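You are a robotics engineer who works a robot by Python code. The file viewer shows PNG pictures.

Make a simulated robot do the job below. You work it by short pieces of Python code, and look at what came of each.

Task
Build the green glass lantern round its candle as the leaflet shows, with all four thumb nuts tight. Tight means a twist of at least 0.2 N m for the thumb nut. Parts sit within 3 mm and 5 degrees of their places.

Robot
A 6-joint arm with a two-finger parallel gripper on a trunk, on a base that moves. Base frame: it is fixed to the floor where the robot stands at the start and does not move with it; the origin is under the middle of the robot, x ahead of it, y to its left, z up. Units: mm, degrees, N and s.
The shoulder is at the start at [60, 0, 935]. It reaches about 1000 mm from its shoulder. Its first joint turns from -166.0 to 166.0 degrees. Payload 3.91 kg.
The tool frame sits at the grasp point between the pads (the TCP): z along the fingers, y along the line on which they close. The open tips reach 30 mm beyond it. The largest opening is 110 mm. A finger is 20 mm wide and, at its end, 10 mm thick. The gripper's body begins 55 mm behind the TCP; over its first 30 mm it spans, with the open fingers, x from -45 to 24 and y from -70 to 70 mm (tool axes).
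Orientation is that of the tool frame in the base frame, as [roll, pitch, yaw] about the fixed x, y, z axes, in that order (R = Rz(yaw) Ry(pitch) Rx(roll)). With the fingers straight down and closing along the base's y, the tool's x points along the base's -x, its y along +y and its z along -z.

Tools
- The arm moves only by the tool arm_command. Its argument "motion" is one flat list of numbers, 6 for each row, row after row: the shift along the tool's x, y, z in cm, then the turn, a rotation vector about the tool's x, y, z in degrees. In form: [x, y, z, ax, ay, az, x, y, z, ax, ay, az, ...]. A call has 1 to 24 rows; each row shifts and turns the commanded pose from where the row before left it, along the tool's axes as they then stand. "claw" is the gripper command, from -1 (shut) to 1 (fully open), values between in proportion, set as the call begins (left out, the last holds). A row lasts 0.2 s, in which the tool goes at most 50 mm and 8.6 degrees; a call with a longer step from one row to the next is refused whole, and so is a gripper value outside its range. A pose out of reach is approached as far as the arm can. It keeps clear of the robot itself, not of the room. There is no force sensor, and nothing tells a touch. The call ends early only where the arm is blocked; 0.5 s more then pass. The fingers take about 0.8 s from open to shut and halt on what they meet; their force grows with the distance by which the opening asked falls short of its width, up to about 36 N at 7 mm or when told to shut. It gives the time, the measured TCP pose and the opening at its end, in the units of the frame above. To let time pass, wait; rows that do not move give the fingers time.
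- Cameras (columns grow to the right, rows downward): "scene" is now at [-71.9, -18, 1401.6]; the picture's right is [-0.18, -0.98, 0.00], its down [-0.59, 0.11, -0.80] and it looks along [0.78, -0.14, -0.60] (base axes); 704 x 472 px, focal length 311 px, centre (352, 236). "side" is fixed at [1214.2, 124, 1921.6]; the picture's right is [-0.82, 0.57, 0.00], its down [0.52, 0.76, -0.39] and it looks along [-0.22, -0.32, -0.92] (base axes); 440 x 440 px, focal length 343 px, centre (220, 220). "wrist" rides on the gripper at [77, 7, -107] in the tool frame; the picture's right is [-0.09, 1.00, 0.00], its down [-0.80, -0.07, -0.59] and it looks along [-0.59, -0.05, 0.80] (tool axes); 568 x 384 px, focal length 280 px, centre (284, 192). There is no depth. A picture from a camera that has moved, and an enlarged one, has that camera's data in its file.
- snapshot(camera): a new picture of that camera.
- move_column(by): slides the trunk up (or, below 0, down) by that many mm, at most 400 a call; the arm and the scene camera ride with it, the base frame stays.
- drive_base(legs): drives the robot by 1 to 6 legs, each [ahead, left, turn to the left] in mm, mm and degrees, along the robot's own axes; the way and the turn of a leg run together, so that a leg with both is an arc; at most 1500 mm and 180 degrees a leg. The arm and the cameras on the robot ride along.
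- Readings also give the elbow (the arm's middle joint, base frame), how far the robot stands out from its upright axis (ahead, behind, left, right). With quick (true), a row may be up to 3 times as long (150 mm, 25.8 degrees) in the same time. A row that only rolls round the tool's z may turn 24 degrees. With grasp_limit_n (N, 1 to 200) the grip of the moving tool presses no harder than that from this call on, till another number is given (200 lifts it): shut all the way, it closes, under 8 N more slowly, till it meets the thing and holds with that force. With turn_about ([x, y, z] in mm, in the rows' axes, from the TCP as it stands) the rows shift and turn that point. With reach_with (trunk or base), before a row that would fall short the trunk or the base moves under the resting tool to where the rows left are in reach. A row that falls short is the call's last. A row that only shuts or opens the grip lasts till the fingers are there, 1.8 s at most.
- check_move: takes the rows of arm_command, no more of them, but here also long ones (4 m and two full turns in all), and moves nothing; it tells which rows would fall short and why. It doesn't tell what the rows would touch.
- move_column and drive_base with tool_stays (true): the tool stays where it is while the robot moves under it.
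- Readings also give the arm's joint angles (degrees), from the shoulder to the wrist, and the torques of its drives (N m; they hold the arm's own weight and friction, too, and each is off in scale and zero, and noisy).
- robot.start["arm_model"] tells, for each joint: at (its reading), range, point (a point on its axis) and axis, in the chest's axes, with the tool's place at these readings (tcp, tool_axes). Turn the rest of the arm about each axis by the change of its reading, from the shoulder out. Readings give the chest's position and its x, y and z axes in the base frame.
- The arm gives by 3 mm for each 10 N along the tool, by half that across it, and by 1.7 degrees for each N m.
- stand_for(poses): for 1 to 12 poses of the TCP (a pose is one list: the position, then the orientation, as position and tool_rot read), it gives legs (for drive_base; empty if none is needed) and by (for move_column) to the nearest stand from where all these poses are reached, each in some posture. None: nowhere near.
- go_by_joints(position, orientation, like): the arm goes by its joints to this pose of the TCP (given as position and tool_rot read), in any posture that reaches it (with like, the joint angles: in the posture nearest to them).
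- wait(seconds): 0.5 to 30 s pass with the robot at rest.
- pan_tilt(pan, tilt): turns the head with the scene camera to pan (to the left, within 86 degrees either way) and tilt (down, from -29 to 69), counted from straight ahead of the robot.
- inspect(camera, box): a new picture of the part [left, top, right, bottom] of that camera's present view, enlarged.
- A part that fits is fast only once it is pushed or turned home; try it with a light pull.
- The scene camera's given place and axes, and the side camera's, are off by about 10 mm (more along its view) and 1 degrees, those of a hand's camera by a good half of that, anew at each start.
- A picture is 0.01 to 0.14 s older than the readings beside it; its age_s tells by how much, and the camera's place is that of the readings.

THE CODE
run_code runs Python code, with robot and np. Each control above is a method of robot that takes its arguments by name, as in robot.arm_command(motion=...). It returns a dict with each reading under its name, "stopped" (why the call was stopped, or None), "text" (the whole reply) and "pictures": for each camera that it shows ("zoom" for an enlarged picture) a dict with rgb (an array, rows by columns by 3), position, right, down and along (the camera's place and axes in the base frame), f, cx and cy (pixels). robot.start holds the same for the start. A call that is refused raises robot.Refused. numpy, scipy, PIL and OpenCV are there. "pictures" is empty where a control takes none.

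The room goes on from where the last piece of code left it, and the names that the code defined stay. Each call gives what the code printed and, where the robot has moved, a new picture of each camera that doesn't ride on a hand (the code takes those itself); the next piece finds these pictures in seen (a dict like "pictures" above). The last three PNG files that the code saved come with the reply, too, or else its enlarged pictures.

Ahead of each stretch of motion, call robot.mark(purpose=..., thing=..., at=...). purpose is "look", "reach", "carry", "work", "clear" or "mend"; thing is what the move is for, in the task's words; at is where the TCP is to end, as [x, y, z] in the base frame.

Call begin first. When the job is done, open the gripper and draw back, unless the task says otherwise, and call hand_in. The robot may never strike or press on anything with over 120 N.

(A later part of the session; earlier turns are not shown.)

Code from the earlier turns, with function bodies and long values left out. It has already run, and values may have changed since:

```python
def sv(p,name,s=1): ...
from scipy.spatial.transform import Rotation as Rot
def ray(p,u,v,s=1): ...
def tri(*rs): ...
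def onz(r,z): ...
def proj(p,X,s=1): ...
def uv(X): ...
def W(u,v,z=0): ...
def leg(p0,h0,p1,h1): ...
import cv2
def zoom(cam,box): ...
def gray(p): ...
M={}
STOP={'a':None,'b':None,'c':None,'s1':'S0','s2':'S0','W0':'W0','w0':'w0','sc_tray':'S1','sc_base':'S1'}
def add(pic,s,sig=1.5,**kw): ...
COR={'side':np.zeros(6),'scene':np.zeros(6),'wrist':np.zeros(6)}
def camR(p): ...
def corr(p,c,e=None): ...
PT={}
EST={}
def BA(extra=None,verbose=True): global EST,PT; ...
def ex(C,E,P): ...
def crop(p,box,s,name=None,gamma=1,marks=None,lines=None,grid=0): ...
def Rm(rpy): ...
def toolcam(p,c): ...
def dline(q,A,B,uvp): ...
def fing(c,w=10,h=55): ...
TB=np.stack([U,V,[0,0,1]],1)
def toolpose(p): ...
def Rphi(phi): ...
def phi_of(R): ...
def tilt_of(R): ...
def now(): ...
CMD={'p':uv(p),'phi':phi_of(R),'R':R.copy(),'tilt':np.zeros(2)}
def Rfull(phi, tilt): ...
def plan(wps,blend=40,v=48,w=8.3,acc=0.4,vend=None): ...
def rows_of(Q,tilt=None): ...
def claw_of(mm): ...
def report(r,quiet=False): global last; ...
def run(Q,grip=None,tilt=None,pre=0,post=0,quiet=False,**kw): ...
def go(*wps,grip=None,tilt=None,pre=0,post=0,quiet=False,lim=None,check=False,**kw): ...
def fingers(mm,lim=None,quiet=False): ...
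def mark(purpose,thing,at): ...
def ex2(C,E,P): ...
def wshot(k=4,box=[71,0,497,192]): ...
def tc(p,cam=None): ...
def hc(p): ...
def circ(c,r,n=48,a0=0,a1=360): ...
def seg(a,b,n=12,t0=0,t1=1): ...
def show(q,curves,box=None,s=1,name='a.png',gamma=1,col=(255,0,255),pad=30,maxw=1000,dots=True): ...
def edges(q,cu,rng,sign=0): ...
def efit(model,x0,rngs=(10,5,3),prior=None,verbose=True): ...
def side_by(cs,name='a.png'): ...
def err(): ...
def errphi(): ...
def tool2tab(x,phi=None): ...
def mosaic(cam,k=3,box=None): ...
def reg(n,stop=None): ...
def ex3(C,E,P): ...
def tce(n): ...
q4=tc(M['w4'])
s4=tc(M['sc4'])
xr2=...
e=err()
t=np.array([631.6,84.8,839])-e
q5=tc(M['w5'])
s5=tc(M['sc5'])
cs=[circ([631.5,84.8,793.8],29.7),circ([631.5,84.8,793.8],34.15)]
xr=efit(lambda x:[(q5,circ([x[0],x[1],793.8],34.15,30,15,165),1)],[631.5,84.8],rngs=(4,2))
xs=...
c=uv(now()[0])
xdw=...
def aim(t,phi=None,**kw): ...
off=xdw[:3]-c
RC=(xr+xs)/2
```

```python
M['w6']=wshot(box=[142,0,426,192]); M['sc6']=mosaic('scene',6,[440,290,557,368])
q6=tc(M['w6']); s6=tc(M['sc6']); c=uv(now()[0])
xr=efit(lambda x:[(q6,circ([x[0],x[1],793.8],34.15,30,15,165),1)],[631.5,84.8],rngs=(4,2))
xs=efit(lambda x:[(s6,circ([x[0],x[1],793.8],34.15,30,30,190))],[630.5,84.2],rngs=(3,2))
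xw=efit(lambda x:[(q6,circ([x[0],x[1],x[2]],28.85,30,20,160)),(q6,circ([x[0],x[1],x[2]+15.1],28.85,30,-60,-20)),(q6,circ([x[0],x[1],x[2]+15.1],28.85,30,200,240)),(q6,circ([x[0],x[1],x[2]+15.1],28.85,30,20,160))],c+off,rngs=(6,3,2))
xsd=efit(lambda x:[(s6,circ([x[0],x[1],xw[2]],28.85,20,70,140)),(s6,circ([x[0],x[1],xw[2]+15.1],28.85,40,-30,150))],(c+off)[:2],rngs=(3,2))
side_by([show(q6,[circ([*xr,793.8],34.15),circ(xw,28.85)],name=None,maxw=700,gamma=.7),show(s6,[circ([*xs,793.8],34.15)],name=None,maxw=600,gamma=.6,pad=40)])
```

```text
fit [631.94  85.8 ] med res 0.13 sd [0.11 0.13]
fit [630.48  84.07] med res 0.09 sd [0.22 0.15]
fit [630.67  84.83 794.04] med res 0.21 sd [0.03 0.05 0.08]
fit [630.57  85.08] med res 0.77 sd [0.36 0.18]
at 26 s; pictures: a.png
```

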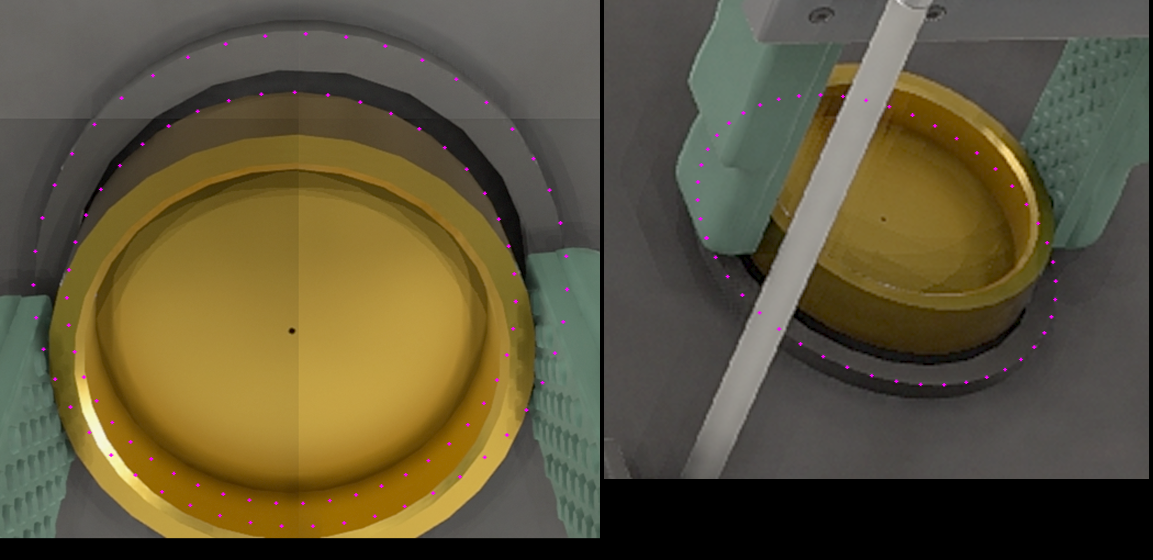

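```python
xi=efit(lambda x:[(q6,circ([x[0],x[1],793.8],29.7,40,15,165),-1)],[631.5,85.8],rngs=(6,3,2))
xi2=efit(lambda x:[(q6,circ([x[0],x[1],793.8],x[2],40,15,165),-1)],[631.5,85.8,29.7],rngs=(6,3,2))
xs=efit(lambda x:[(s6,circ([x[0],x[1],793.8],34.15,30,30,190)),(s6,circ([x[0],x[1],793.8],29.7,20,70,150))],[630.5,84.2],rngs=(3,2))
def blob(q,uv0,r=5,dark=True):
    g=gray(q); x,y=int(uv0[0]),int(uv0[1]); a=g[y-r:y+r+1,x-r:x+r+1]; a=cv2.GaussianBlur(a,(0,0),0.7); a=(np.median(a)-a)*(1 if dark else -1); a=np.maximum(a-0.4*a.max(),0)
    yy,xx=np.mgrid[y-r:y+r+1,x-r:x+r+1]; return np.array([(a*xx).sum(),(a*yy).sum()])/a.sum()+0.5
for q,s,c in [(q5,s5,[632.3,86.88,838.18]),(q6,s6,[630.57,84.23,830.49])]:
    X=np.array(c)+[0,0.6,-34]; a=blob(q,proj(q,X),12); b=blob(s,proj(s,X),5); print(a,b,proj(s,X),tri(ray(q,*a),ray(s,*b)))
show(q6,[circ([*xi,793.8],29.7)],gamma=.6);
```

```text
fit [631.95  86.17] med res 0.52 sd [0.08 0.05]
fit [631.98  86.63  29.31] med res 0.39 sd [0.05 0.2  0.14]
fit [630.5  84.1] med res 0.14 sd [0.17 0.11]
[559.98 575.46] [325.09 238.77] [324.03 239.23] (array([632.38,  87.95, 805.42]), [0.1, 0.1])
[559.95 575.44] [323.06 239.5 ] [321.19 244.08] (array([630.99,  86.05, 800.84]), [0.6, 0.6])
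at 26 s; pictures: a.png
```

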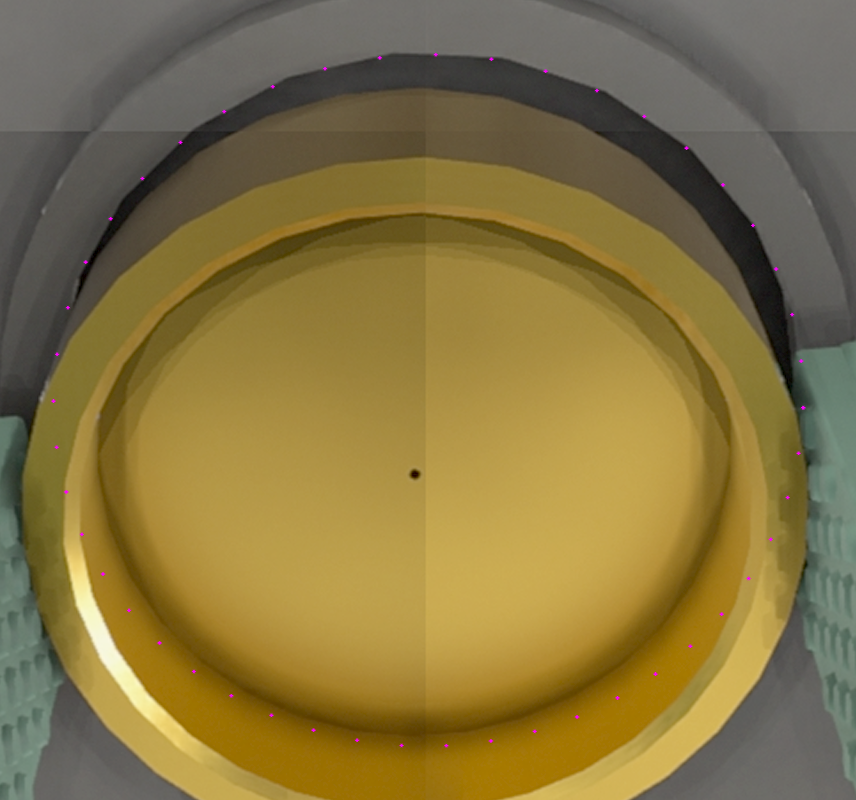

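```python
c=CMD['p'].copy(); ph=CMD['phi']
Q=np.array([np.r_[c+[1.3,1.4,0.3],ph],np.r_[c+[1.3,1.4,0],ph],np.r_[c+[1.3,1.4,-2],ph],np.r_[c+[1.3,1.4,-4.5],ph],np.r_[c+[1.3,1.4,-6.5],ph]])
run(Q)
M['w7']=wshot(box=[71,0,497,192]); M['sc7']=mosaic('scene',6,[440,290,557,368])
q7=tc(M['w7']); s7=tc(M['sc7'])
b=blob(s7,[320,245],8); print(b, [onz(ray(s7,*b),z) for z in (791.8,793.8,796.8)])
a=crop(q7,[0,0,1700,760],0.6,None,.7); b=crop(s7,[200,100,500,380],1.6,None,.6); a['ov']=a['rgb']; b['ov']=b['rgb']; side_by([a,b])
```

```text
t 27.1 at [631.    84.85 827.36] err [1.71 2.51 0.35] dphi 0.25 tilt [0.09 0.1 ] open 57.2  
   J [52.3, 64.5, 0.0, 70.9, -0.1, 44.7, -42.2] T [0.02, -26.64, -0.06, -5.73, -0.42, 0.02, -0.15] trunk [-510.0, 30.0]
[319.96 247.32] [array([629.35,  83.42, 791.8 ]), array([630.39,  84.78, 793.8 ]), array([631.96,  86.82, 796.8 ])]
at 27 s; pictures: scene, side, a.png
```

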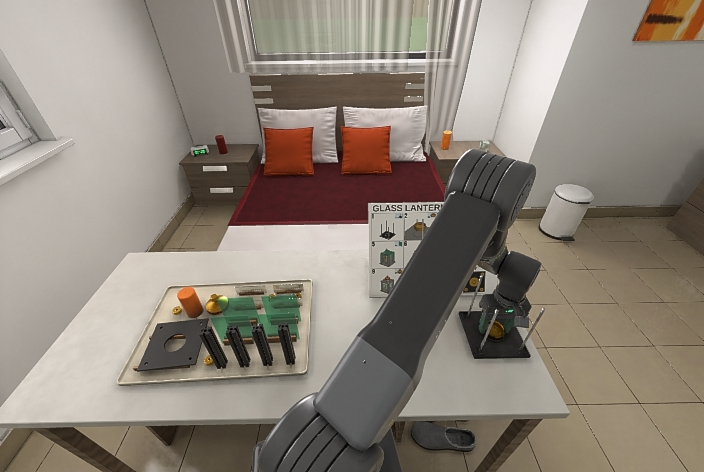

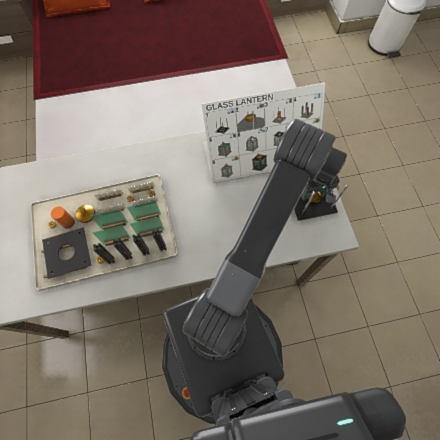

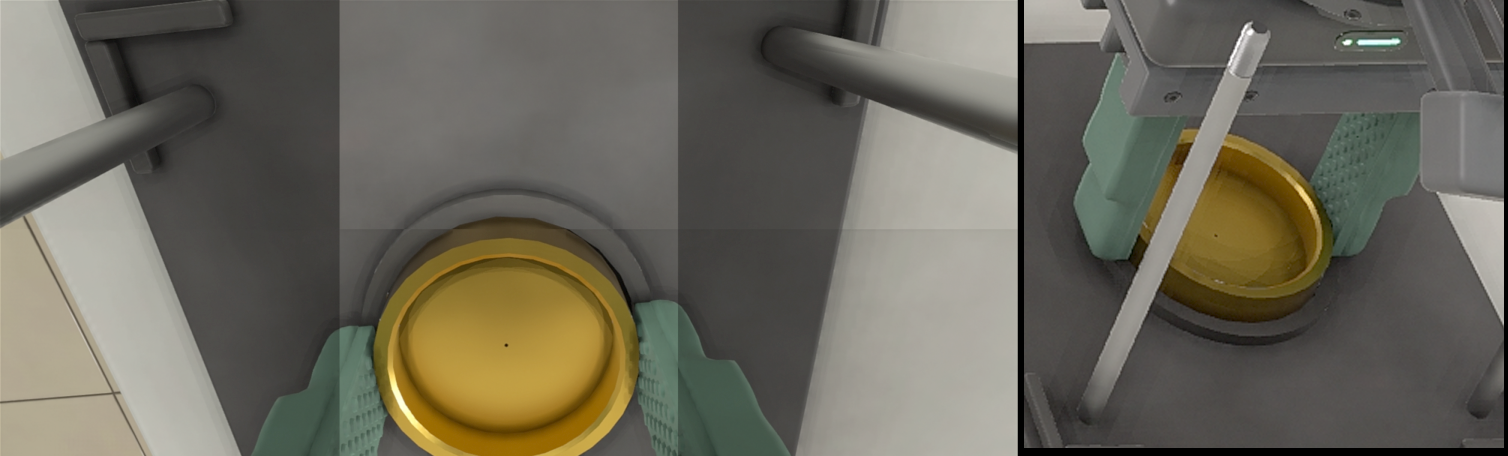

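```python
go(CMD['p']+[0,0,-2.5],v=2)
M['sc8']=mosaic('scene',6,[440,290,557,368]); s8=tc(M['sc8'])
b=blob(s8,[320,248],8); print(b, [onz(ray(s8,*b),z) for z in (791.8,793.8,796.8)])
w=wshot(box=[213,96,355,192]); print(onz(ray(hc(w),*blob(w,proj(hc(w),[0.4,0,34]),14)),34),onz(ray(hc(M['w6']),559.95,575.44),34))
```

```text
t 27.8 at [631.16  84.83 827.33] err [1.87 2.49 2.82] dphi 0.23 tilt [0.11 0.12] open 57.2  
   J [52.3, 64.5, 0.0, 70.8, -0.1, 44.8, -42.2] T [-0.91, -24.44, -0.34, -6.01, -0.24, -0.34, -0.12] trunk [-510.0, 30.0]
[319.11 246.93] [array([629.65,  83.51, 791.8 ]), array([630.7 ,  84.88, 793.8 ]), array([632.26,  86.92, 796.8 ])]
[ 0.22 -0.03 34.  ] [ 0.22 -0.02 34.  ]
at 28 s; pictures: scene, side, 125_zoom.png, 126_zoom.png
```

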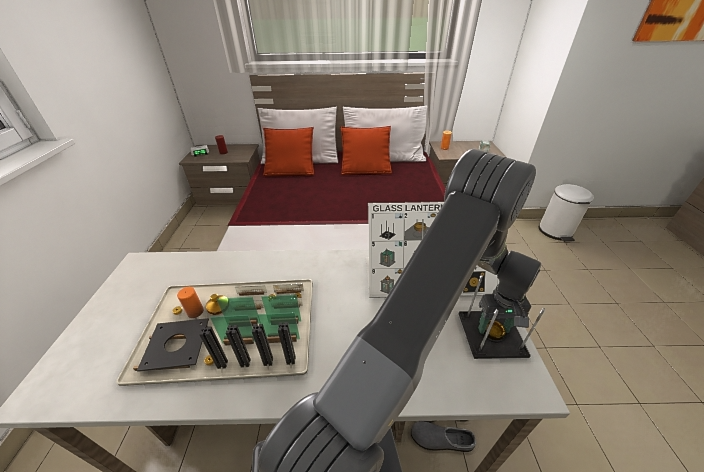

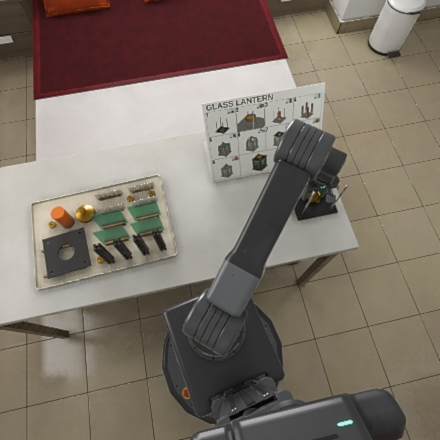

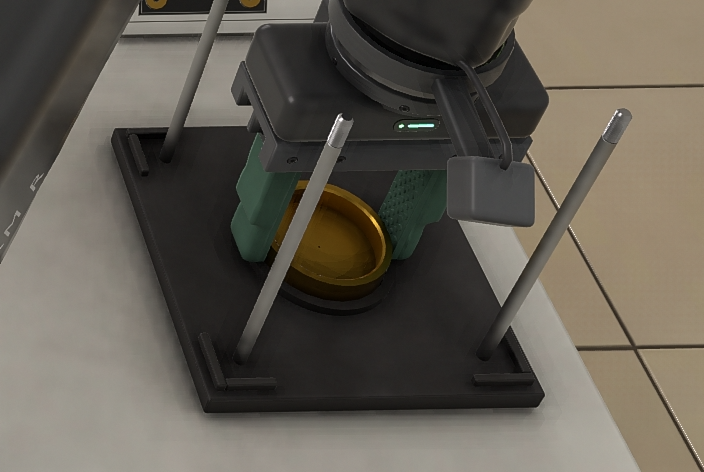

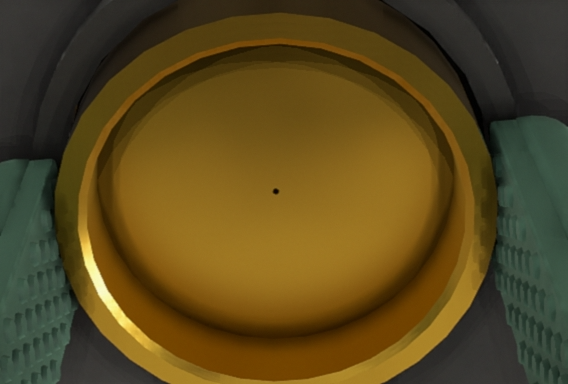

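```python
mark('clear','candle dish',(629,82,960))
fingers(76,quiet=True)
c=CMD['p'].copy(); cd=uv(PT['candle'])
mark('reach','candle',(cd[0],cd[1],876))
wps=[(c[0],c[1],1005),(1400,cd[1]+10,1020),(cd[0]-2,cd[1]-2,955)]
print(len(plan(wps,blend=[95,70],v=49.5)))
go(*wps,blend=[95,70],v=49.5)
M['w8']=wshot(); sv(M['w8'],'a.png',0.7)
M['sc9']=mosaic('scene',6,[440,290,557,368]); sv(M['sc9'],'b.png',1.2)
```

```text
23
t 34.4 at [1511.32   -5.79  954.99] err [ 0.23  2.27 -0.01] dphi 0.09 tilt [0.01 0.23] open 76.3  
   J [-37.9, 58.6, 0.0, 56.5, 0.3, 64.9, 47.8] T [0.29, -28.27, 0.09, -8.41, -0.81, -0.01, -0.2] trunk [-510.0, 30.0]
at 34 s; pictures: scene, side, a.png, b.png
```

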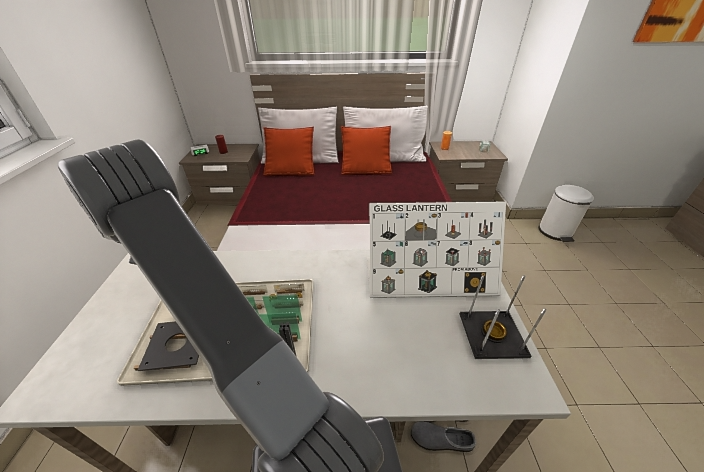

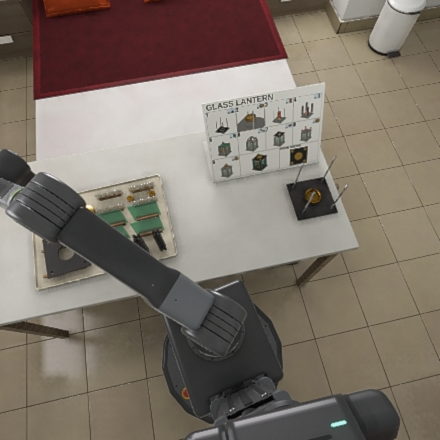

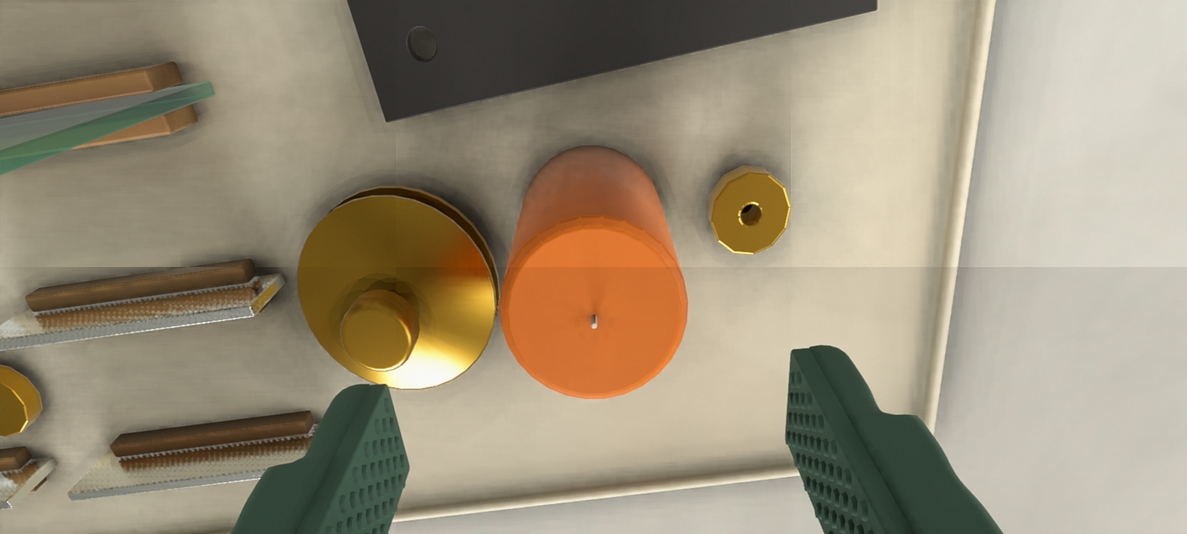

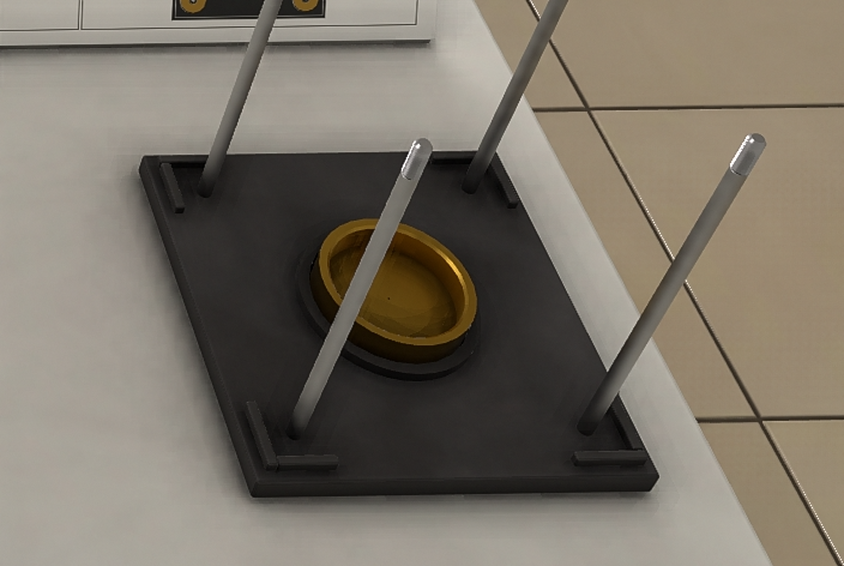

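```python
reg('w8','w8'); add('w8',.7,1.5,Kb=(387,122),Ka=(877,10),Lb=(422,44),n3=(750,213.5),candle=(594,317)); add('w8',.7,3,cap=(376,336))
sd=BA(ex3)
for k in EST: print(k,TB.T@EST[k][:3],TB.T@EST[k][3:])
q8=tc(M['w8']); cd=uv(PT['candle']); print(cd)
xc=efit(lambda x:[(q8,circ([x[0],x[1],cd[2]-1],x[2],40,170,370)),(q8,circ([x[0],x[1],x[3]],x[2],20,30,150))],[cd[0],cd[1],23.5,784],rngs=(10,5,3))
show(q8,[circ([xc[0],xc[1],cd[2]-1],xc[2]),circ([xc[0],xc[1],xc[3]],xc[2])],maxw=600);
```

```text
cost 60.74173994356018 209
side [ 0.82 -4.45  5.96 -0.11 -0.27 -0.35] +- [2.11 2.27 1.28 0.11 0.09 0.06]
scene [ 0.49  6.71  0.69 -1.27 -0.05  0.6 ] +- [1.57 1.39 1.19 0.1  0.11 0.09]
wrist [-0.57  4.38  1.7  -0.27  0.51  0.37] +- [0.28 0.3  0.22 0.1  0.1  0.07]
out ('W0', 'Ab', array([ 3.54, -3.87]))
out ('W0', 'Cb', array([-0.05, -3.53]))
S0 [ 1.05 -0.34 -0.17] [-0.04  0.03 -0.05]
S1 [0.05 0.06 0.18] [-0.   -0.03  0.  ]
S4 [ 0.01  0.09 -0.15] [-0.01 -0.01  0.01]
W0 [-0.13 -0.44 -0.31] [ 0.03  0.13 -0.04]
w0 [ 0.46  0.37 -0.79] [ 0.16 -0.19 -0.03]
w1 [-0.1  -0.77  0.3 ] [-0.07  0.03  0.04]
w2 [0.01 0.34 0.09] [-0.02  0.   -0.02]
w4 [-0.72 -0.16  0.08] [-0.08  0.09 -0.05]
w8 [0.17 0.13 0.45] [0.   0.   0.05]
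[1512.67   -6.24  872.32]
fit [1512.29   -5.94   23.62  784.95] med res 0.22 sd [0.04 0.09 0.05 0.95]
at 34 s; pictures: a.png
```

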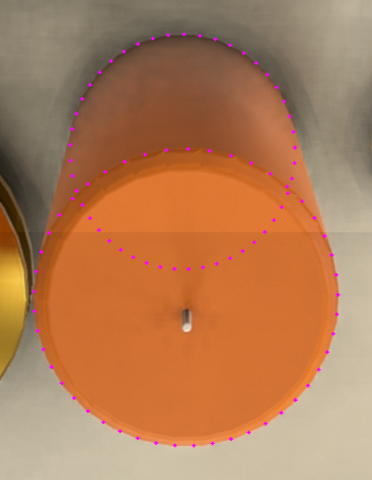

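```python
t=np.array([xc[0],xc[1],874])-[1.5,2.6,0]
go((t[0],t[1],915),t,v=35,grip=66)
fingers(0,lim=20)
M['w9']=wshot(box=[142,48,426,240]); h=hc(M['w9'])
zt=uv(now()[0])[2]-872.3
xh=efit(lambda x:[(h,circ([x[0],x[1],x[2]],23.6,30,-60,60)),(h,circ([x[0],x[1],x[2]],23.6,30,130,230))],[0,0,zt+2],rngs=(20,8,3))
show(h,[circ(xh,23.6)],maxw=600);
```

```text
t 35.5 at [1512.44   -4.61  875.06] err [1.65 3.94 1.06] dphi 0.04 tilt [-0.18 -0.11] open 66.4  
   J [-38.1, 65.5, 0.0, 57.5, -0.2, 56.9, 48.2] T [0.26, -28.36, -0.18, -7.68, -0.72, -0.08, -0.17] trunk [-510.0, 30.0]
t 36.9 at [1513.26   -5.88  873.43] err [ 2.47  2.66 -0.57] dphi 0.16 tilt [-0.08 -0.01] open 47.6  
   J [-38.1, 65.5, 0.0, 57.4, 0.0, 57.0, 48.1] T [0.43, -29.47, -0.2, -7.28, -0.58, 0.0, -0.16] trunk [-510.0, 30.0]
fit [-0.31  0.    2.14] med res 0.37 sd [0.08 0.05 0.12]
at 37 s; pictures: scene, side, a.png
```

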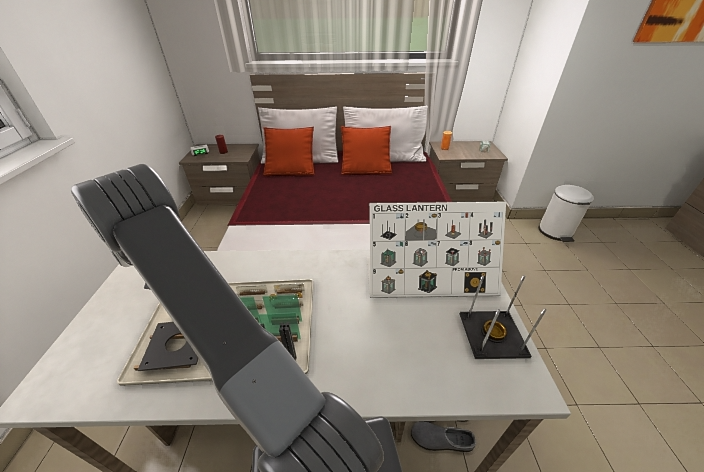

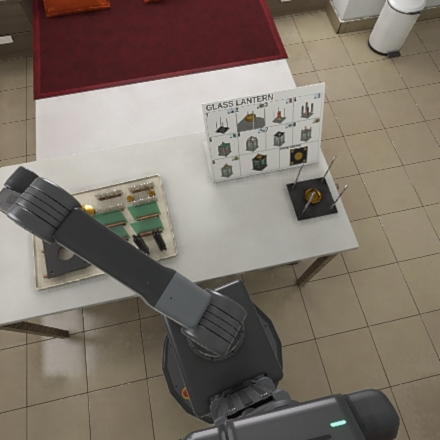

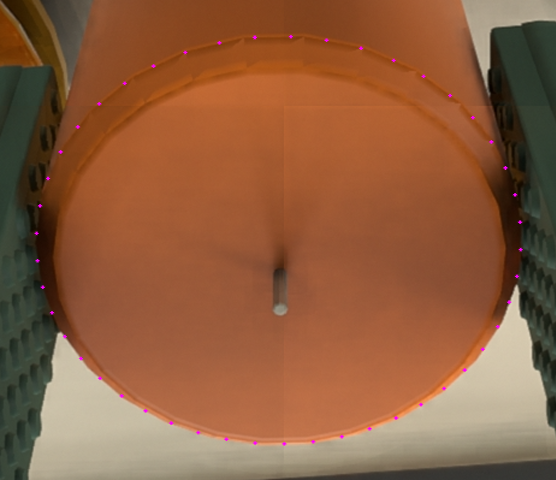

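```python
c=CMD['p'].copy(); EL=np.array([2.2,2.4,-1.2])
mark('carry','candle',(631,84.5,883))
t=np.array([631,84.7,902])-EL
wps=[(c[0],c[1],1020),(800,t[1],1020),(t[0],t[1],1010),t]
print(len(plan(wps,blend=[75,80,75],v=49.5)))
go(*wps,blend=[75,80,75],v=49.5)
M['w10']=wshot(); M['sc10']=mosaic('scene',6,[440,290,557,368])
q=tc(M['w10']); s=tc(M['sc10'])
a=crop(q,[0,0,1700,760],0.6,None,.7); b=crop(s,[200,100,500,380],1.6,None,.6); a['ov']=a['rgb']; b['ov']=b['rgb']; side_by([a,b])
```

```text
24
t 42.8 at [631.09  84.48 903.06] err [ 2.29  2.18 -0.14] dphi 0.10 tilt [0.01 0.03] open 47.6  
   J [52.2, 56.8, 0.0, 71.5, -0.1, 51.7, -42.2] T [-0.07, -26.96, -0.06, -7.63, -0.78, 0.09, -0.13] trunk [-510.0, 30.0]
at 43 s; pictures: scene, side, a.png
```

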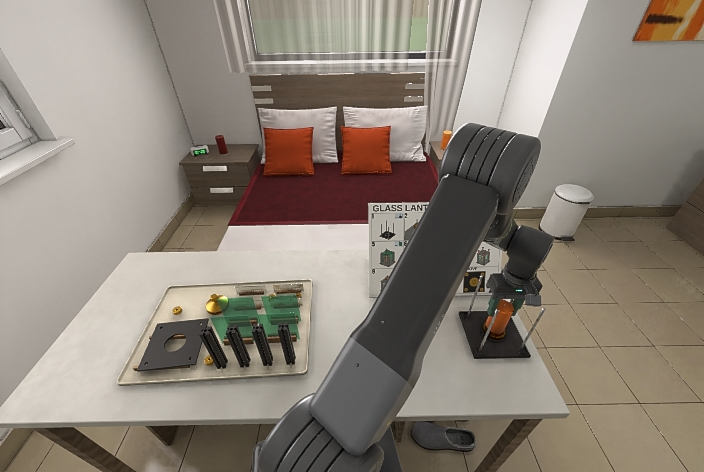

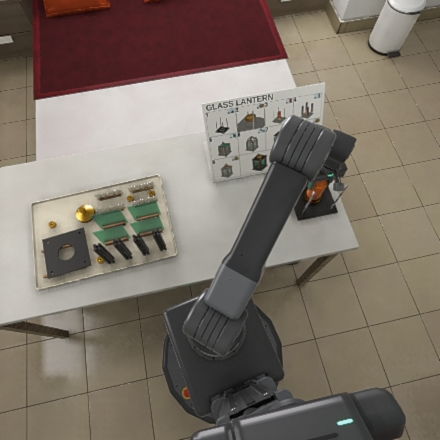

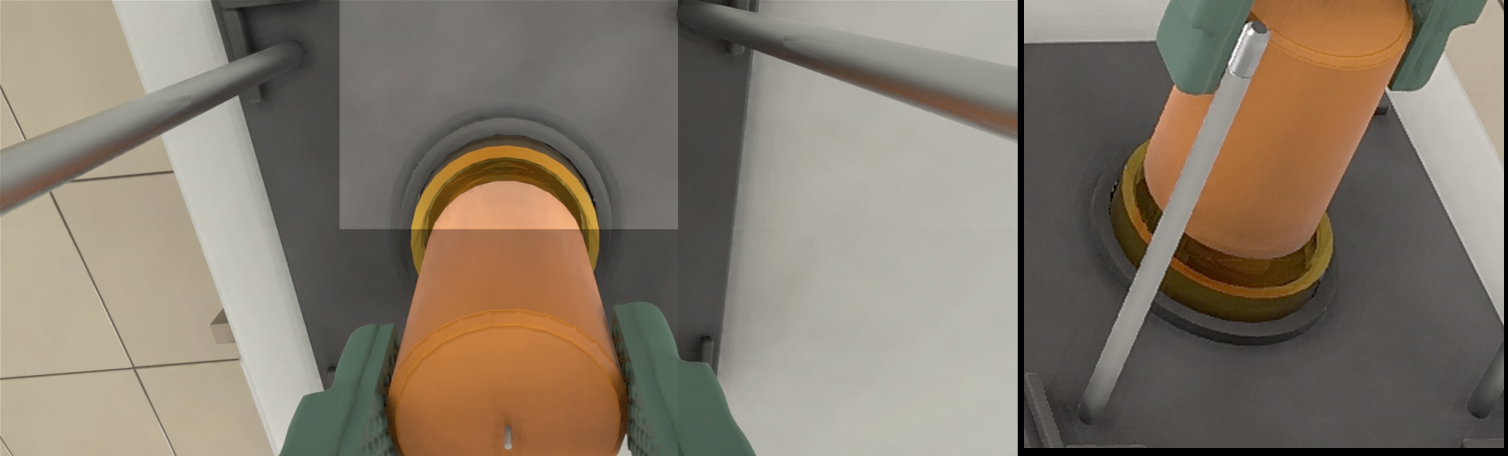

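```python
c=uv(now()[0]); zb=c[2]-89.3
dw=efit(lambda x:[(q,circ([x[0],x[1],805.5],28.85,40,-10,190),1)],[630.7,85],rngs=(6,3))
cw=efit(lambda x:[(q,circ([x[0],x[1],zb],23.6,30,25,155))],[c[0],c[1]-0.3],rngs=(6,3))
ds=efit(lambda x:[(s,circ([x[0],x[1],805.5],28.85,30,70,200)),(s,circ([x[0],x[1],805.5],28.85,20,-35,35))],[630.3,84.5],rngs=(3,2))
cs=efit(lambda x:[(s,circ([x[0],x[1],zb],23.6,20,65,140)),(s,circ([x[0],x[1],zb],23.6,12,-35,15))],[c[0]-.5,c[1]-.5],rngs=(3,2))
print(cw-dw,cs-ds)
side_by([show(q,[circ([*dw,805.5],28.85),circ([*cw,zb],23.6)],name=None,maxw=600),show(s,[circ([*ds,805.5],28.85),circ([*cs,zb],23.6)],name=None,maxw=600)])
```

```text
fit [631.17  86.05] med res 0.36 sd [0.06 0.05]
fit [631.2   83.93] med res 0.47 sd [0.09 0.05]
fit [630.4  85.1] med res 0.15 sd [0.13 0.15]
fit [630.85  83.07] med res 0.23 sd [0.18 0.17]
[ 0.03 -2.12] [ 0.45 -2.04]
at 43 s; pictures: a.png
```

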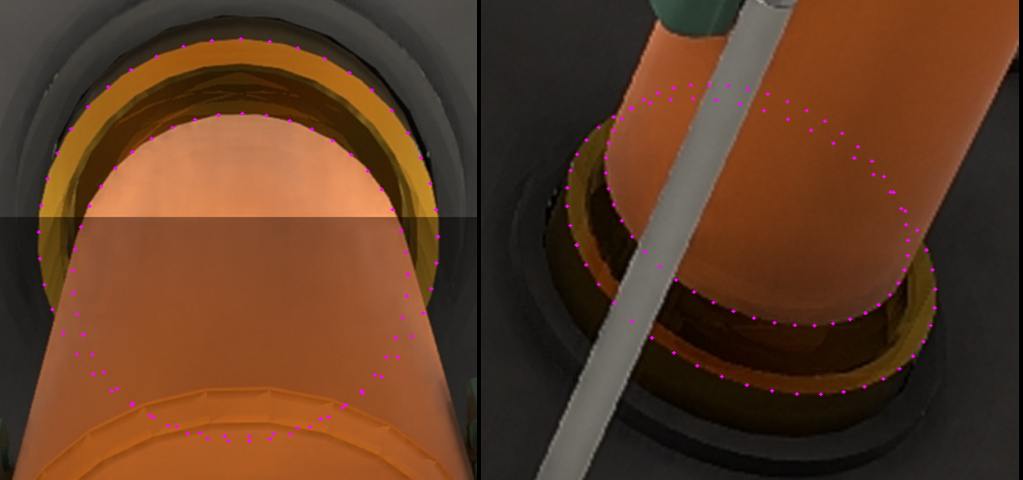

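```python
c=CMD['p'].copy(); ph=CMD['phi']
def steps(c,ds,ph=None): return np.array([np.r_[c+np.array(d[:3],float),(CMD['phi'] if ph is None else ph)+(d[3] if len(d)>3 else 0)] for d in ds])
run(steps(c,[(-.1,1.9,-2),(-.1,1.9,-6),(-.1,1.9,-11),(-.1,1.9,-16),(-.1,1.9,-20),(-.1,1.9,-23)]))
w=wshot(box=[142,0,426,192]); s=mosaic('scene',6,[440,290,557,368])
a=crop(w,[200,100,950,760],0.7,None,.7); b=crop(s,[200,100,500,380],1.6,None,.6); a['ov']=a['rgb']; b['ov']=b['rgb']; side_by([a,b])
```

```text
t 44.2 at [630.12  86.95 884.34] err [1.42 2.75 4.14] dphi 0.21 tilt [-0.06 -0.1 ] open 47.6  
   J [52.4, 58.6, 0.0, 71.6, 0.0, 49.7, -42.5] T [-0.02, -20.85, 0.04, -5.46, -0.42, -0.33, -0.05] trunk [-510.0, 30.0]
at 44 s; pictures: scene, side, a.png
```

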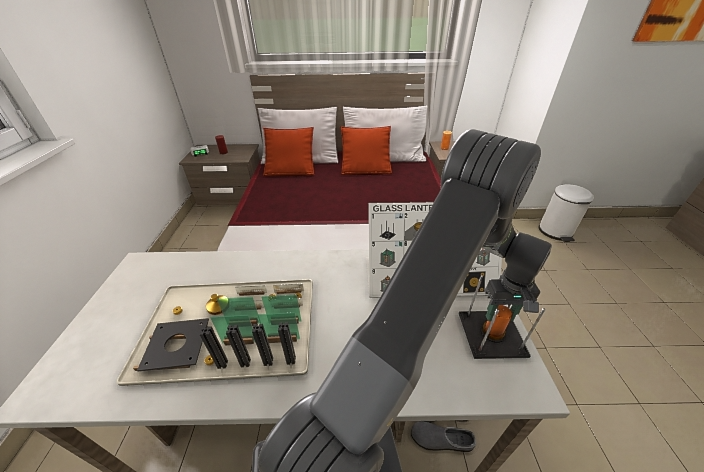

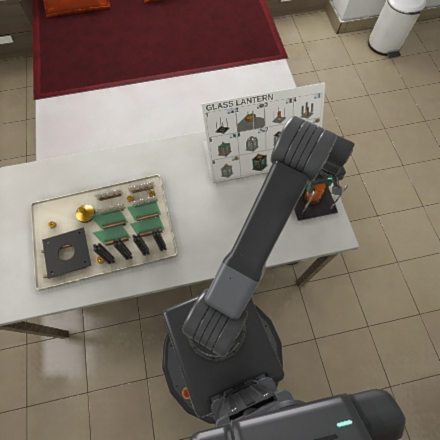

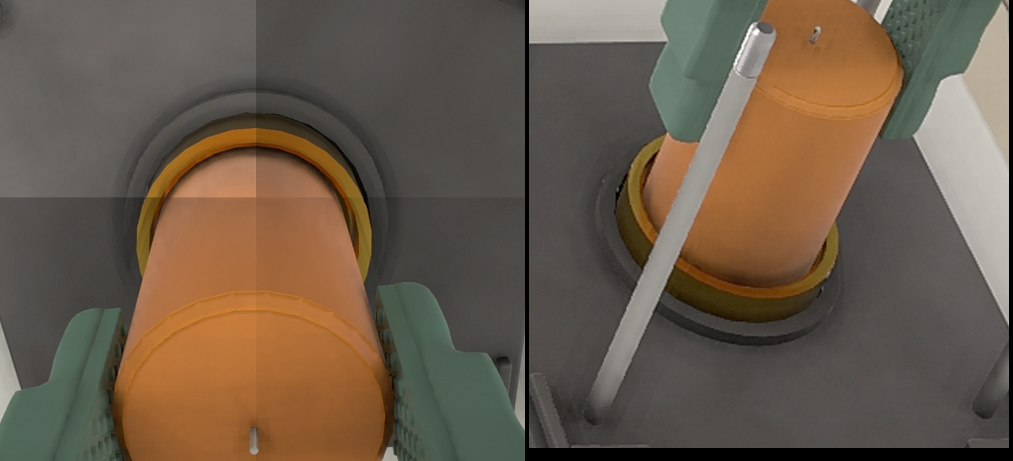

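```python
mark('clear','candle',(629,84,1000))
fingers(60,quiet=True)
c=CMD['p'].copy(); ET=np.array([1.8,2.6,-0.3])
PP={k:uv(PT[k]) for k in ['p1','p2','p3','p4']}; print(PP)
t=np.r_[PP['p1'][:2],990]-ET
mark('reach','corner post 1',(*PP['p1'][:2],922))
go((c[0],c[1],1020),(t[0]-60,t[1]-8,1020,92.75),(*t,92.75),blend=[70,50],v=49.5)
M['w11']=wshot(); sv(M['w11'],'a.png',0.8)
```

```text
{'p1': array([1194.07,  159.19,  934.89]), 'p2': array([1253.79,  162.24,  934.83]), 'p3': array([1313.83,  164.72,  934.84]), 'p4': array([1373.59,  167.67,  934.74])}
t 49.4 at [1194.7   156.62  991.41] err [2.43 0.03 1.11] dphi -0.15 tilt [ 0.18 -0.01] open 59.8  
   J [-21.8, 25.5, 0.0, 114.5, 0.3, 39.9, 29.2] T [0.52, -12.91, -0.02, -5.92, -0.54, -0.07, -0.18] trunk [-510.0, 30.0]
at 49 s; pictures: scene, side, a.png
```

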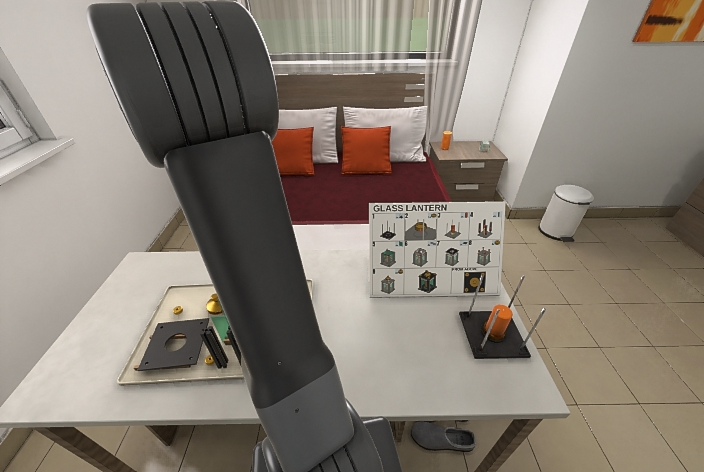

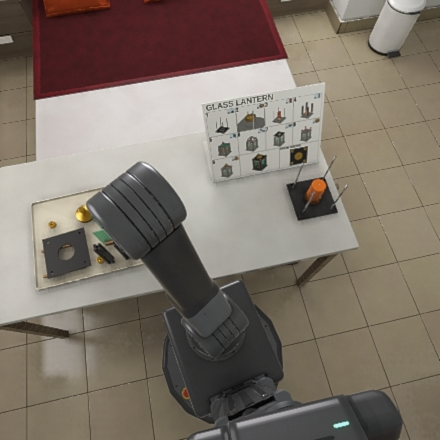

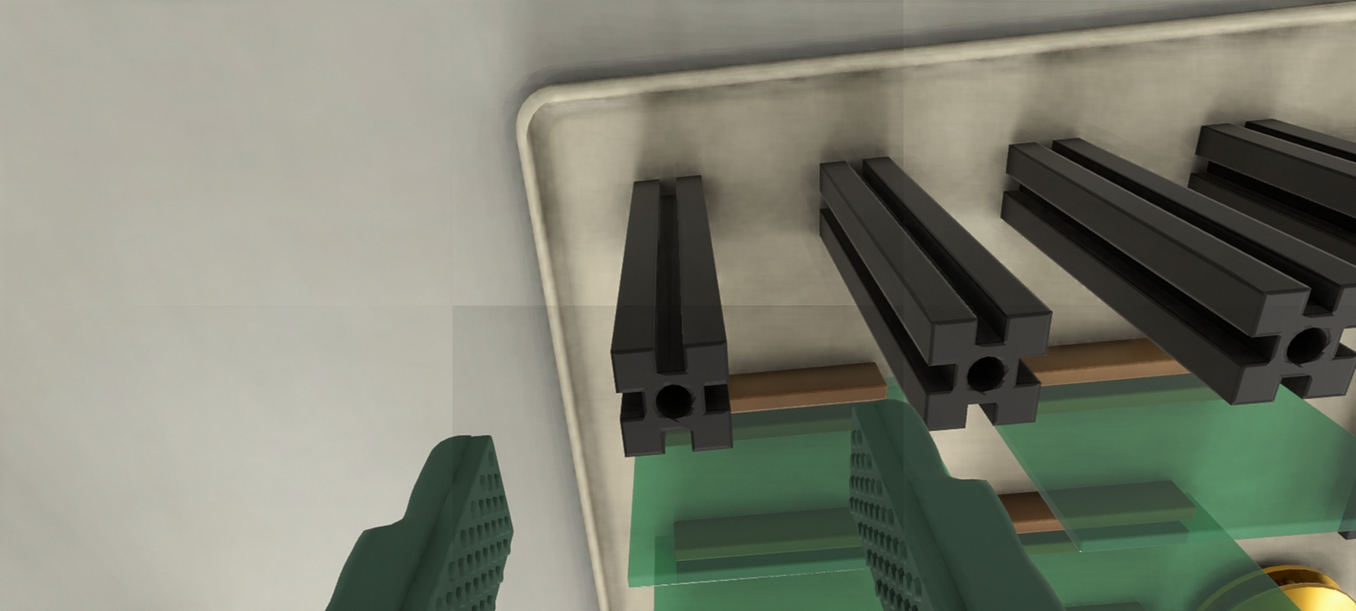

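```python
reg('w11','w11'); add('w11',.8,1.5,p1=(675,401),p2=(986,375),p3=(1307,345)); sd=BA(ex3)
q=tc(M['w11'])
def R2(a): a=np.radians(a); return np.array([[np.cos(a),-np.sin(a),0],[np.sin(a),np.cos(a),0],[0,0,1]])
def post_top(c,yaw,Wd=24,sw=6.5,sdp=5.5,rb=3.9,n=5):
    cs=[]; h=Wd/2
    for k in range(4):
        R=R2(yaw+90*k)
        for a,b in [((-h,h),(-sw/2,h)),((sw/2,h),(h,h)),((-sw/2,h),(-sw/2,h-sdp)),((sw/2,h),(sw/2,h-sdp)),((-sw/2,h-sdp),(sw/2,h-sdp))]:
            cs.append(seg((*a,0),(*b,0),n,.2,.8)@R.T+c)
    cs.append(circ(c,rb,20)); return cs
def post_front(c,yaw,H,Wd=24,sw=6.5):
    h=Wd/2; R=R2(yaw)
    return [seg((-h,h,0),(-h,h,-H),14,.05,.95)@R.T+c,seg((h,h,0),(h,h,-H),14,.05,.95)@R.T+c,seg((-h,h,-H),(-sw/2,h,-H),5,.2,.8)@R.T+c,seg((sw/2,h,-H),(h,h,-H),5,.2,.8)@R.T+c]
p1=uv(PT['p1']); print(p1)
xp=efit(lambda x:[(q,cu) for cu in post_top([x[0],x[1],p1[2]],x[2],*x[3:7])+post_front([x[0],x[1],p1[2]],x[2],x[7],x[3],x[4])],[p1[0]+.5,p1[1]-1,2.7,24,6.5,5.5,3.9,151],rngs=(12,6,3))
show(q,post_top([xp[0],xp[1],p1[2]],xp[2],*xp[3:7])+post_front([xp[0],xp[1],p1[2]],xp[2],xp[7],xp[3],xp[4]),gamma=.6,maxw=1100);
```

```text
cost 62.5382284773864 215
side [ 0.12 -4.65  5.9  -0.12 -0.25 -0.34] +- [1.92 2.19 1.21 0.11 0.09 0.05]
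scene [ 0.04  6.52  0.76 -1.27 -0.04  0.61] +- [1.43 1.34 1.12 0.1  0.1  0.09]
wrist [-0.57  4.37  1.7  -0.28  0.51  0.37] +- [0.28 0.3  0.22 0.1  0.1  0.07]
out ('W0', 'Ab', array([ 3.53, -3.86]))
out ('W0', 'Cb', array([-0.07, -3.51]))
out ('W0', 'ring', array([-0.67,  2.53]))
[1194.41  159.06  935.06]
fit [1194.87  157.95    2.64   21.88    5.41    4.91    3.5   152.53] med res 0.12 sd [0.02 0.03 0.14 0.05 0.06 0.06 0.04 0.46]
at 49 s; pictures: a.png
```

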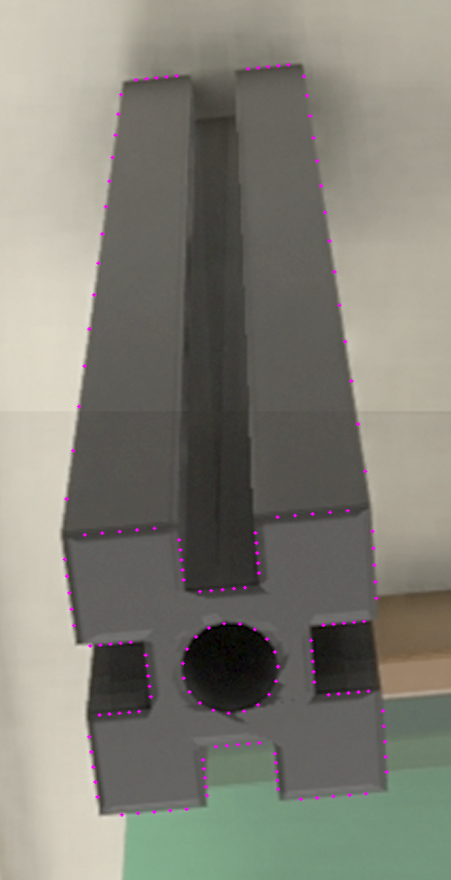

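```python
c=uv(now()[0]); dl=np.array([xp[0],xp[1],922])-c
t=CMD['p']+dl
go((t[0],t[1],965),t,v=30,grip=38)
fingers(0,lim=200)
def inhand_post(name='a.png'):
    w=wshot(box=[213,0,355,288]); h=hc(w)
    F=np.diag([1,1,1.])
    def mdl(x):
        # x: top centre xyz, yaw, lean x, lean y (mm at the foot)
        R=Rot.from_rotvec([-x[5]/152,x[4]/152,0]).as_matrix()@R2(x[3]-90)
        cs=post_top(np.zeros(3),0,21.9,5.4,4.9,3.5)+post_front(np.zeros(3),0,-152,21.9,5.4)
        return [(h,cu@R.T+x[:3]) for cu in cs]
    z0=uv(now()[0])[2]-935
    x=efit(mdl,[0,0,z0,0,0,0],rngs=(20,10,5,3))
    print('foot in tool',x[:3]+[x[4],x[5],152])
    if name: show(h,[m[1] for m in mdl(x)],gamma=.6,maxw=800,name=name)
    return x,w
xh,M['w12']=inhand_post()
```

```text
t 50.6 at [1193.    157.27  918.77] err [ 0.56 -0.65 -2.12] dphi -0.16 tilt [-0.13 -0.12] open 39.5  
   J [-21.8, 36.6, 0.0, 117.1, -0.2, 26.3, 29.5] T [0.1, -15.75, 0.21, -3.68, -0.4, -0.03, -0.11] trunk [-510.0, 30.0]
t 51.1 at [1194.39  159.28  919.37] err [ 1.95  1.36 -1.52] dphi -0.18 tilt [-0.04 -0.12] open 21.9  
   J [-21.9, 36.5, 0.0, 117.1, -0.1, 26.3, 29.6] T [0.87, -16.59, -0.16, -3.58, -0.35, 0.04, -0.2] trunk [-510.0, 30.0]
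fit [  0.77  -0.08 -15.01  -0.11   0.25   0.53] med res 0.35 sd [0.14 0.02 0.2  0.14 0.12 0.08]
foot in tool [  1.02   0.45 136.99]
at 51 s; pictures: scene, side, a.png
```

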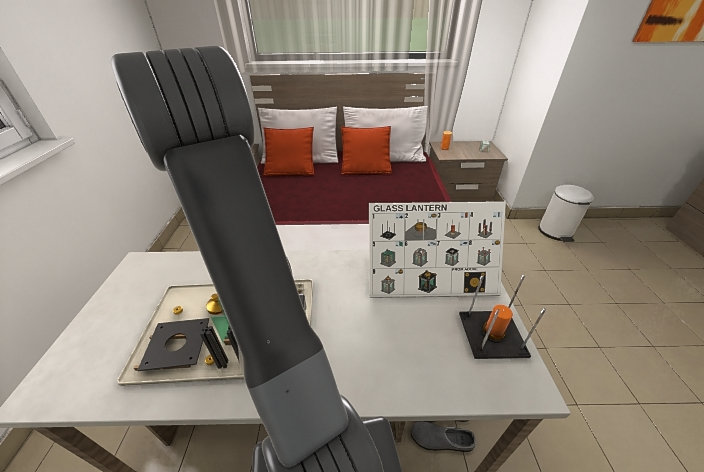

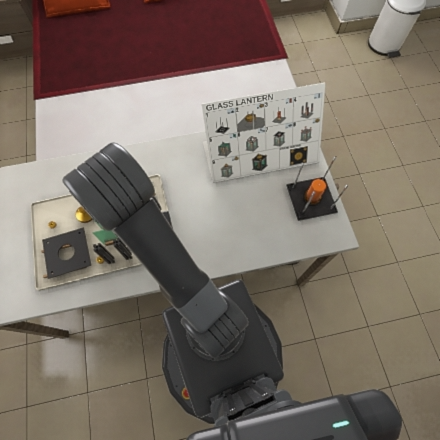

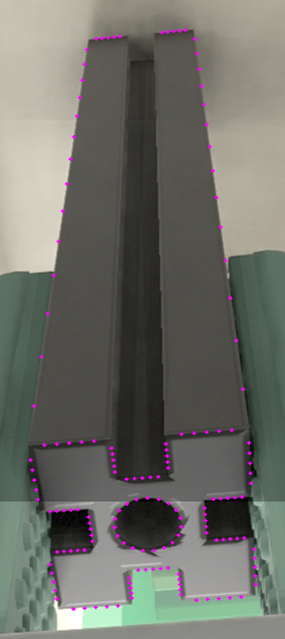

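```python
ROD={k:uv(PT[k+'t']) for k in 'ABCD'}; print(ROD)
c=CMD['p'].copy(); B=ROD['B']
foot=xh[:3]+[xh[4],xh[5],152]
mark('carry','corner post 1',(B[0],B[1],927))
t=B+[0,0,15]-tool2tab(foot,90)-EL
go((c[0],c[1],c[2]+70),(780,t[1]+35,1140),(t[0],t[1],1138,90),(*t,90),blend=[50,70,22],v=49.5)
M['w13']=wshot(); M['sc13']=mosaic('scene',6,[452,212,569,369])
a=crop(M['w13'],[300,0,1700,760],0.7,None,.7); b=crop(M['sc13'],[0,0,704,930],.9,None,.7); a['ov']=a['rgb']; b['ov']=b['rgb']; side_by([a,b])
```

```text
{'A': array([686.51,  29.93, 960.53]), 'B': array([576.8 ,  29.98, 960.54]), 'C': array([686.38, 139.86, 960.45]), 'D': array([576.41, 139.6 , 960.36])}
t 55.7 at [ 575.     27.11 1111.71] err [ 0.85  0.55 -2.01] dphi 0.13 tilt [ 0.25 -0.03] open 21.9  
   J [52.6, 52.2, 0.0, 42.4, 0.1, 85.4, -42.6] T [0.07, -28.98, -0.14, -10.24, -0.98, -0.02, -0.14] trunk [-510.0, 30.0]
at 56 s; pictures: scene, side, a.png
```

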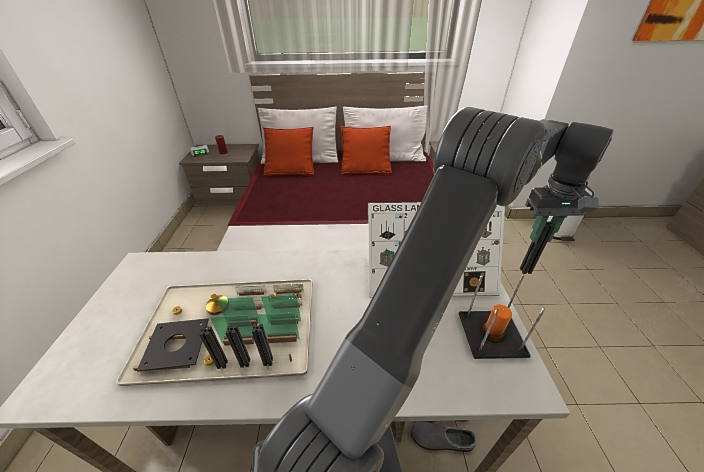

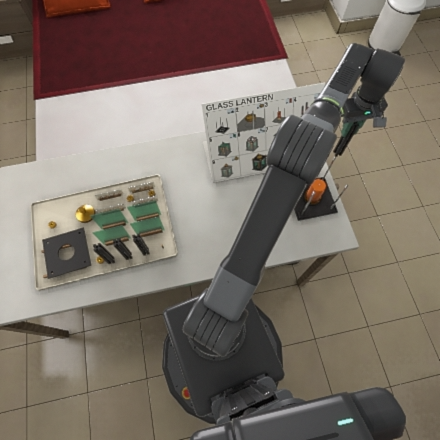

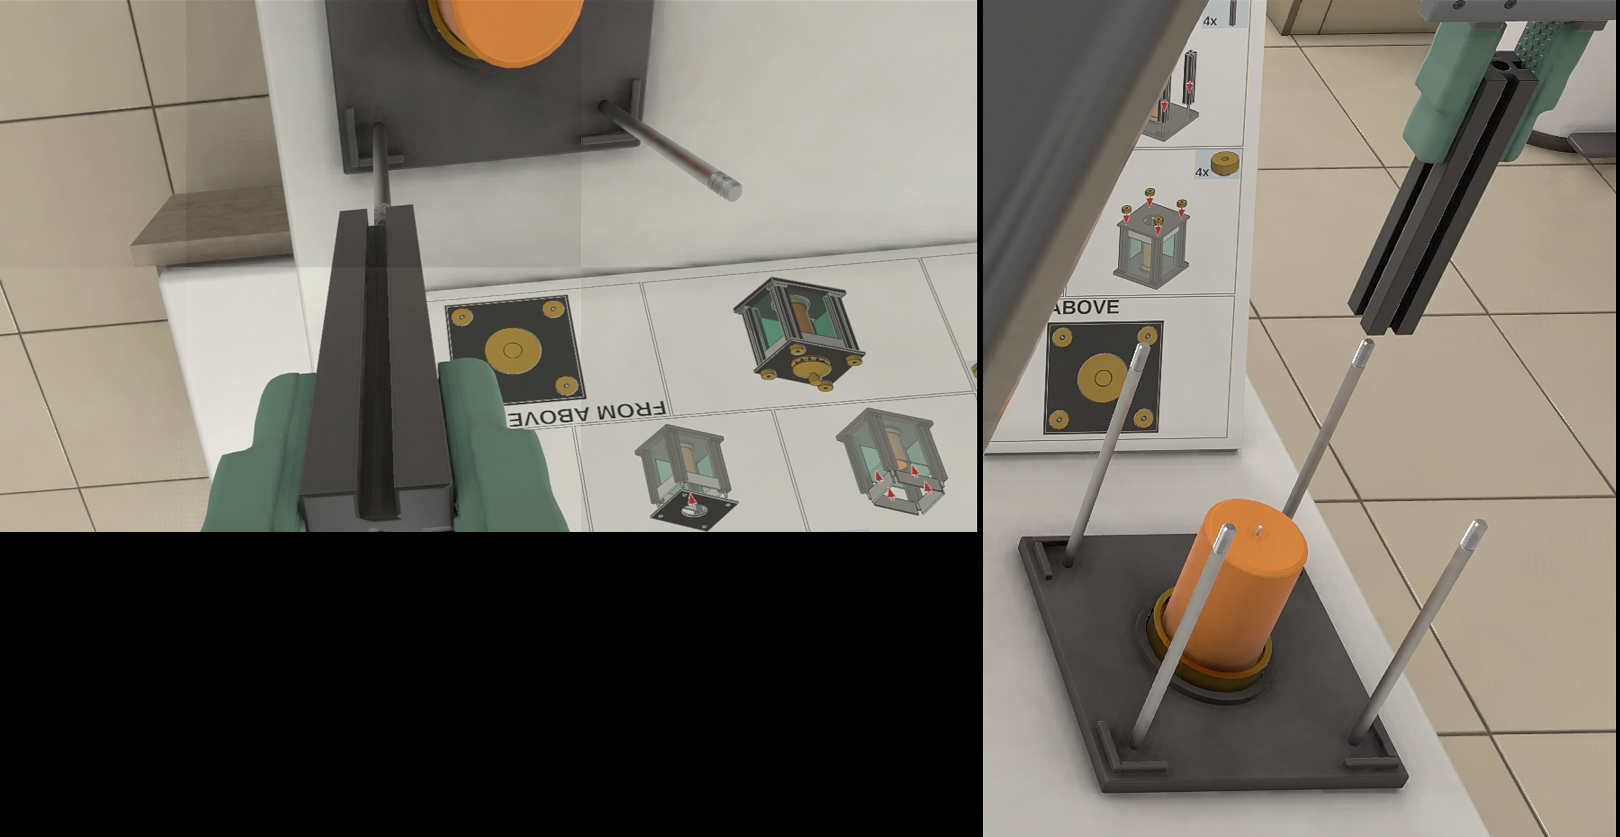

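```python
M['sc13t']=mosaic('scene',6,[110,272,344,390]); s=tc(M['sc13t']); s0=tc(M['sc4t'])
cs=[uv(PT[k])[None] for k in ['p2','p3','p4','n1','n2','n3','n4','La','Lb','Lc','Ld','cap']]+[np.array([[1194.6,158.6,783+h] for h in range(0,41,10)])]
show(s,cs,[100,20,1300,700],1.1);
```

```text
at 56 s; pictures: a.png
```

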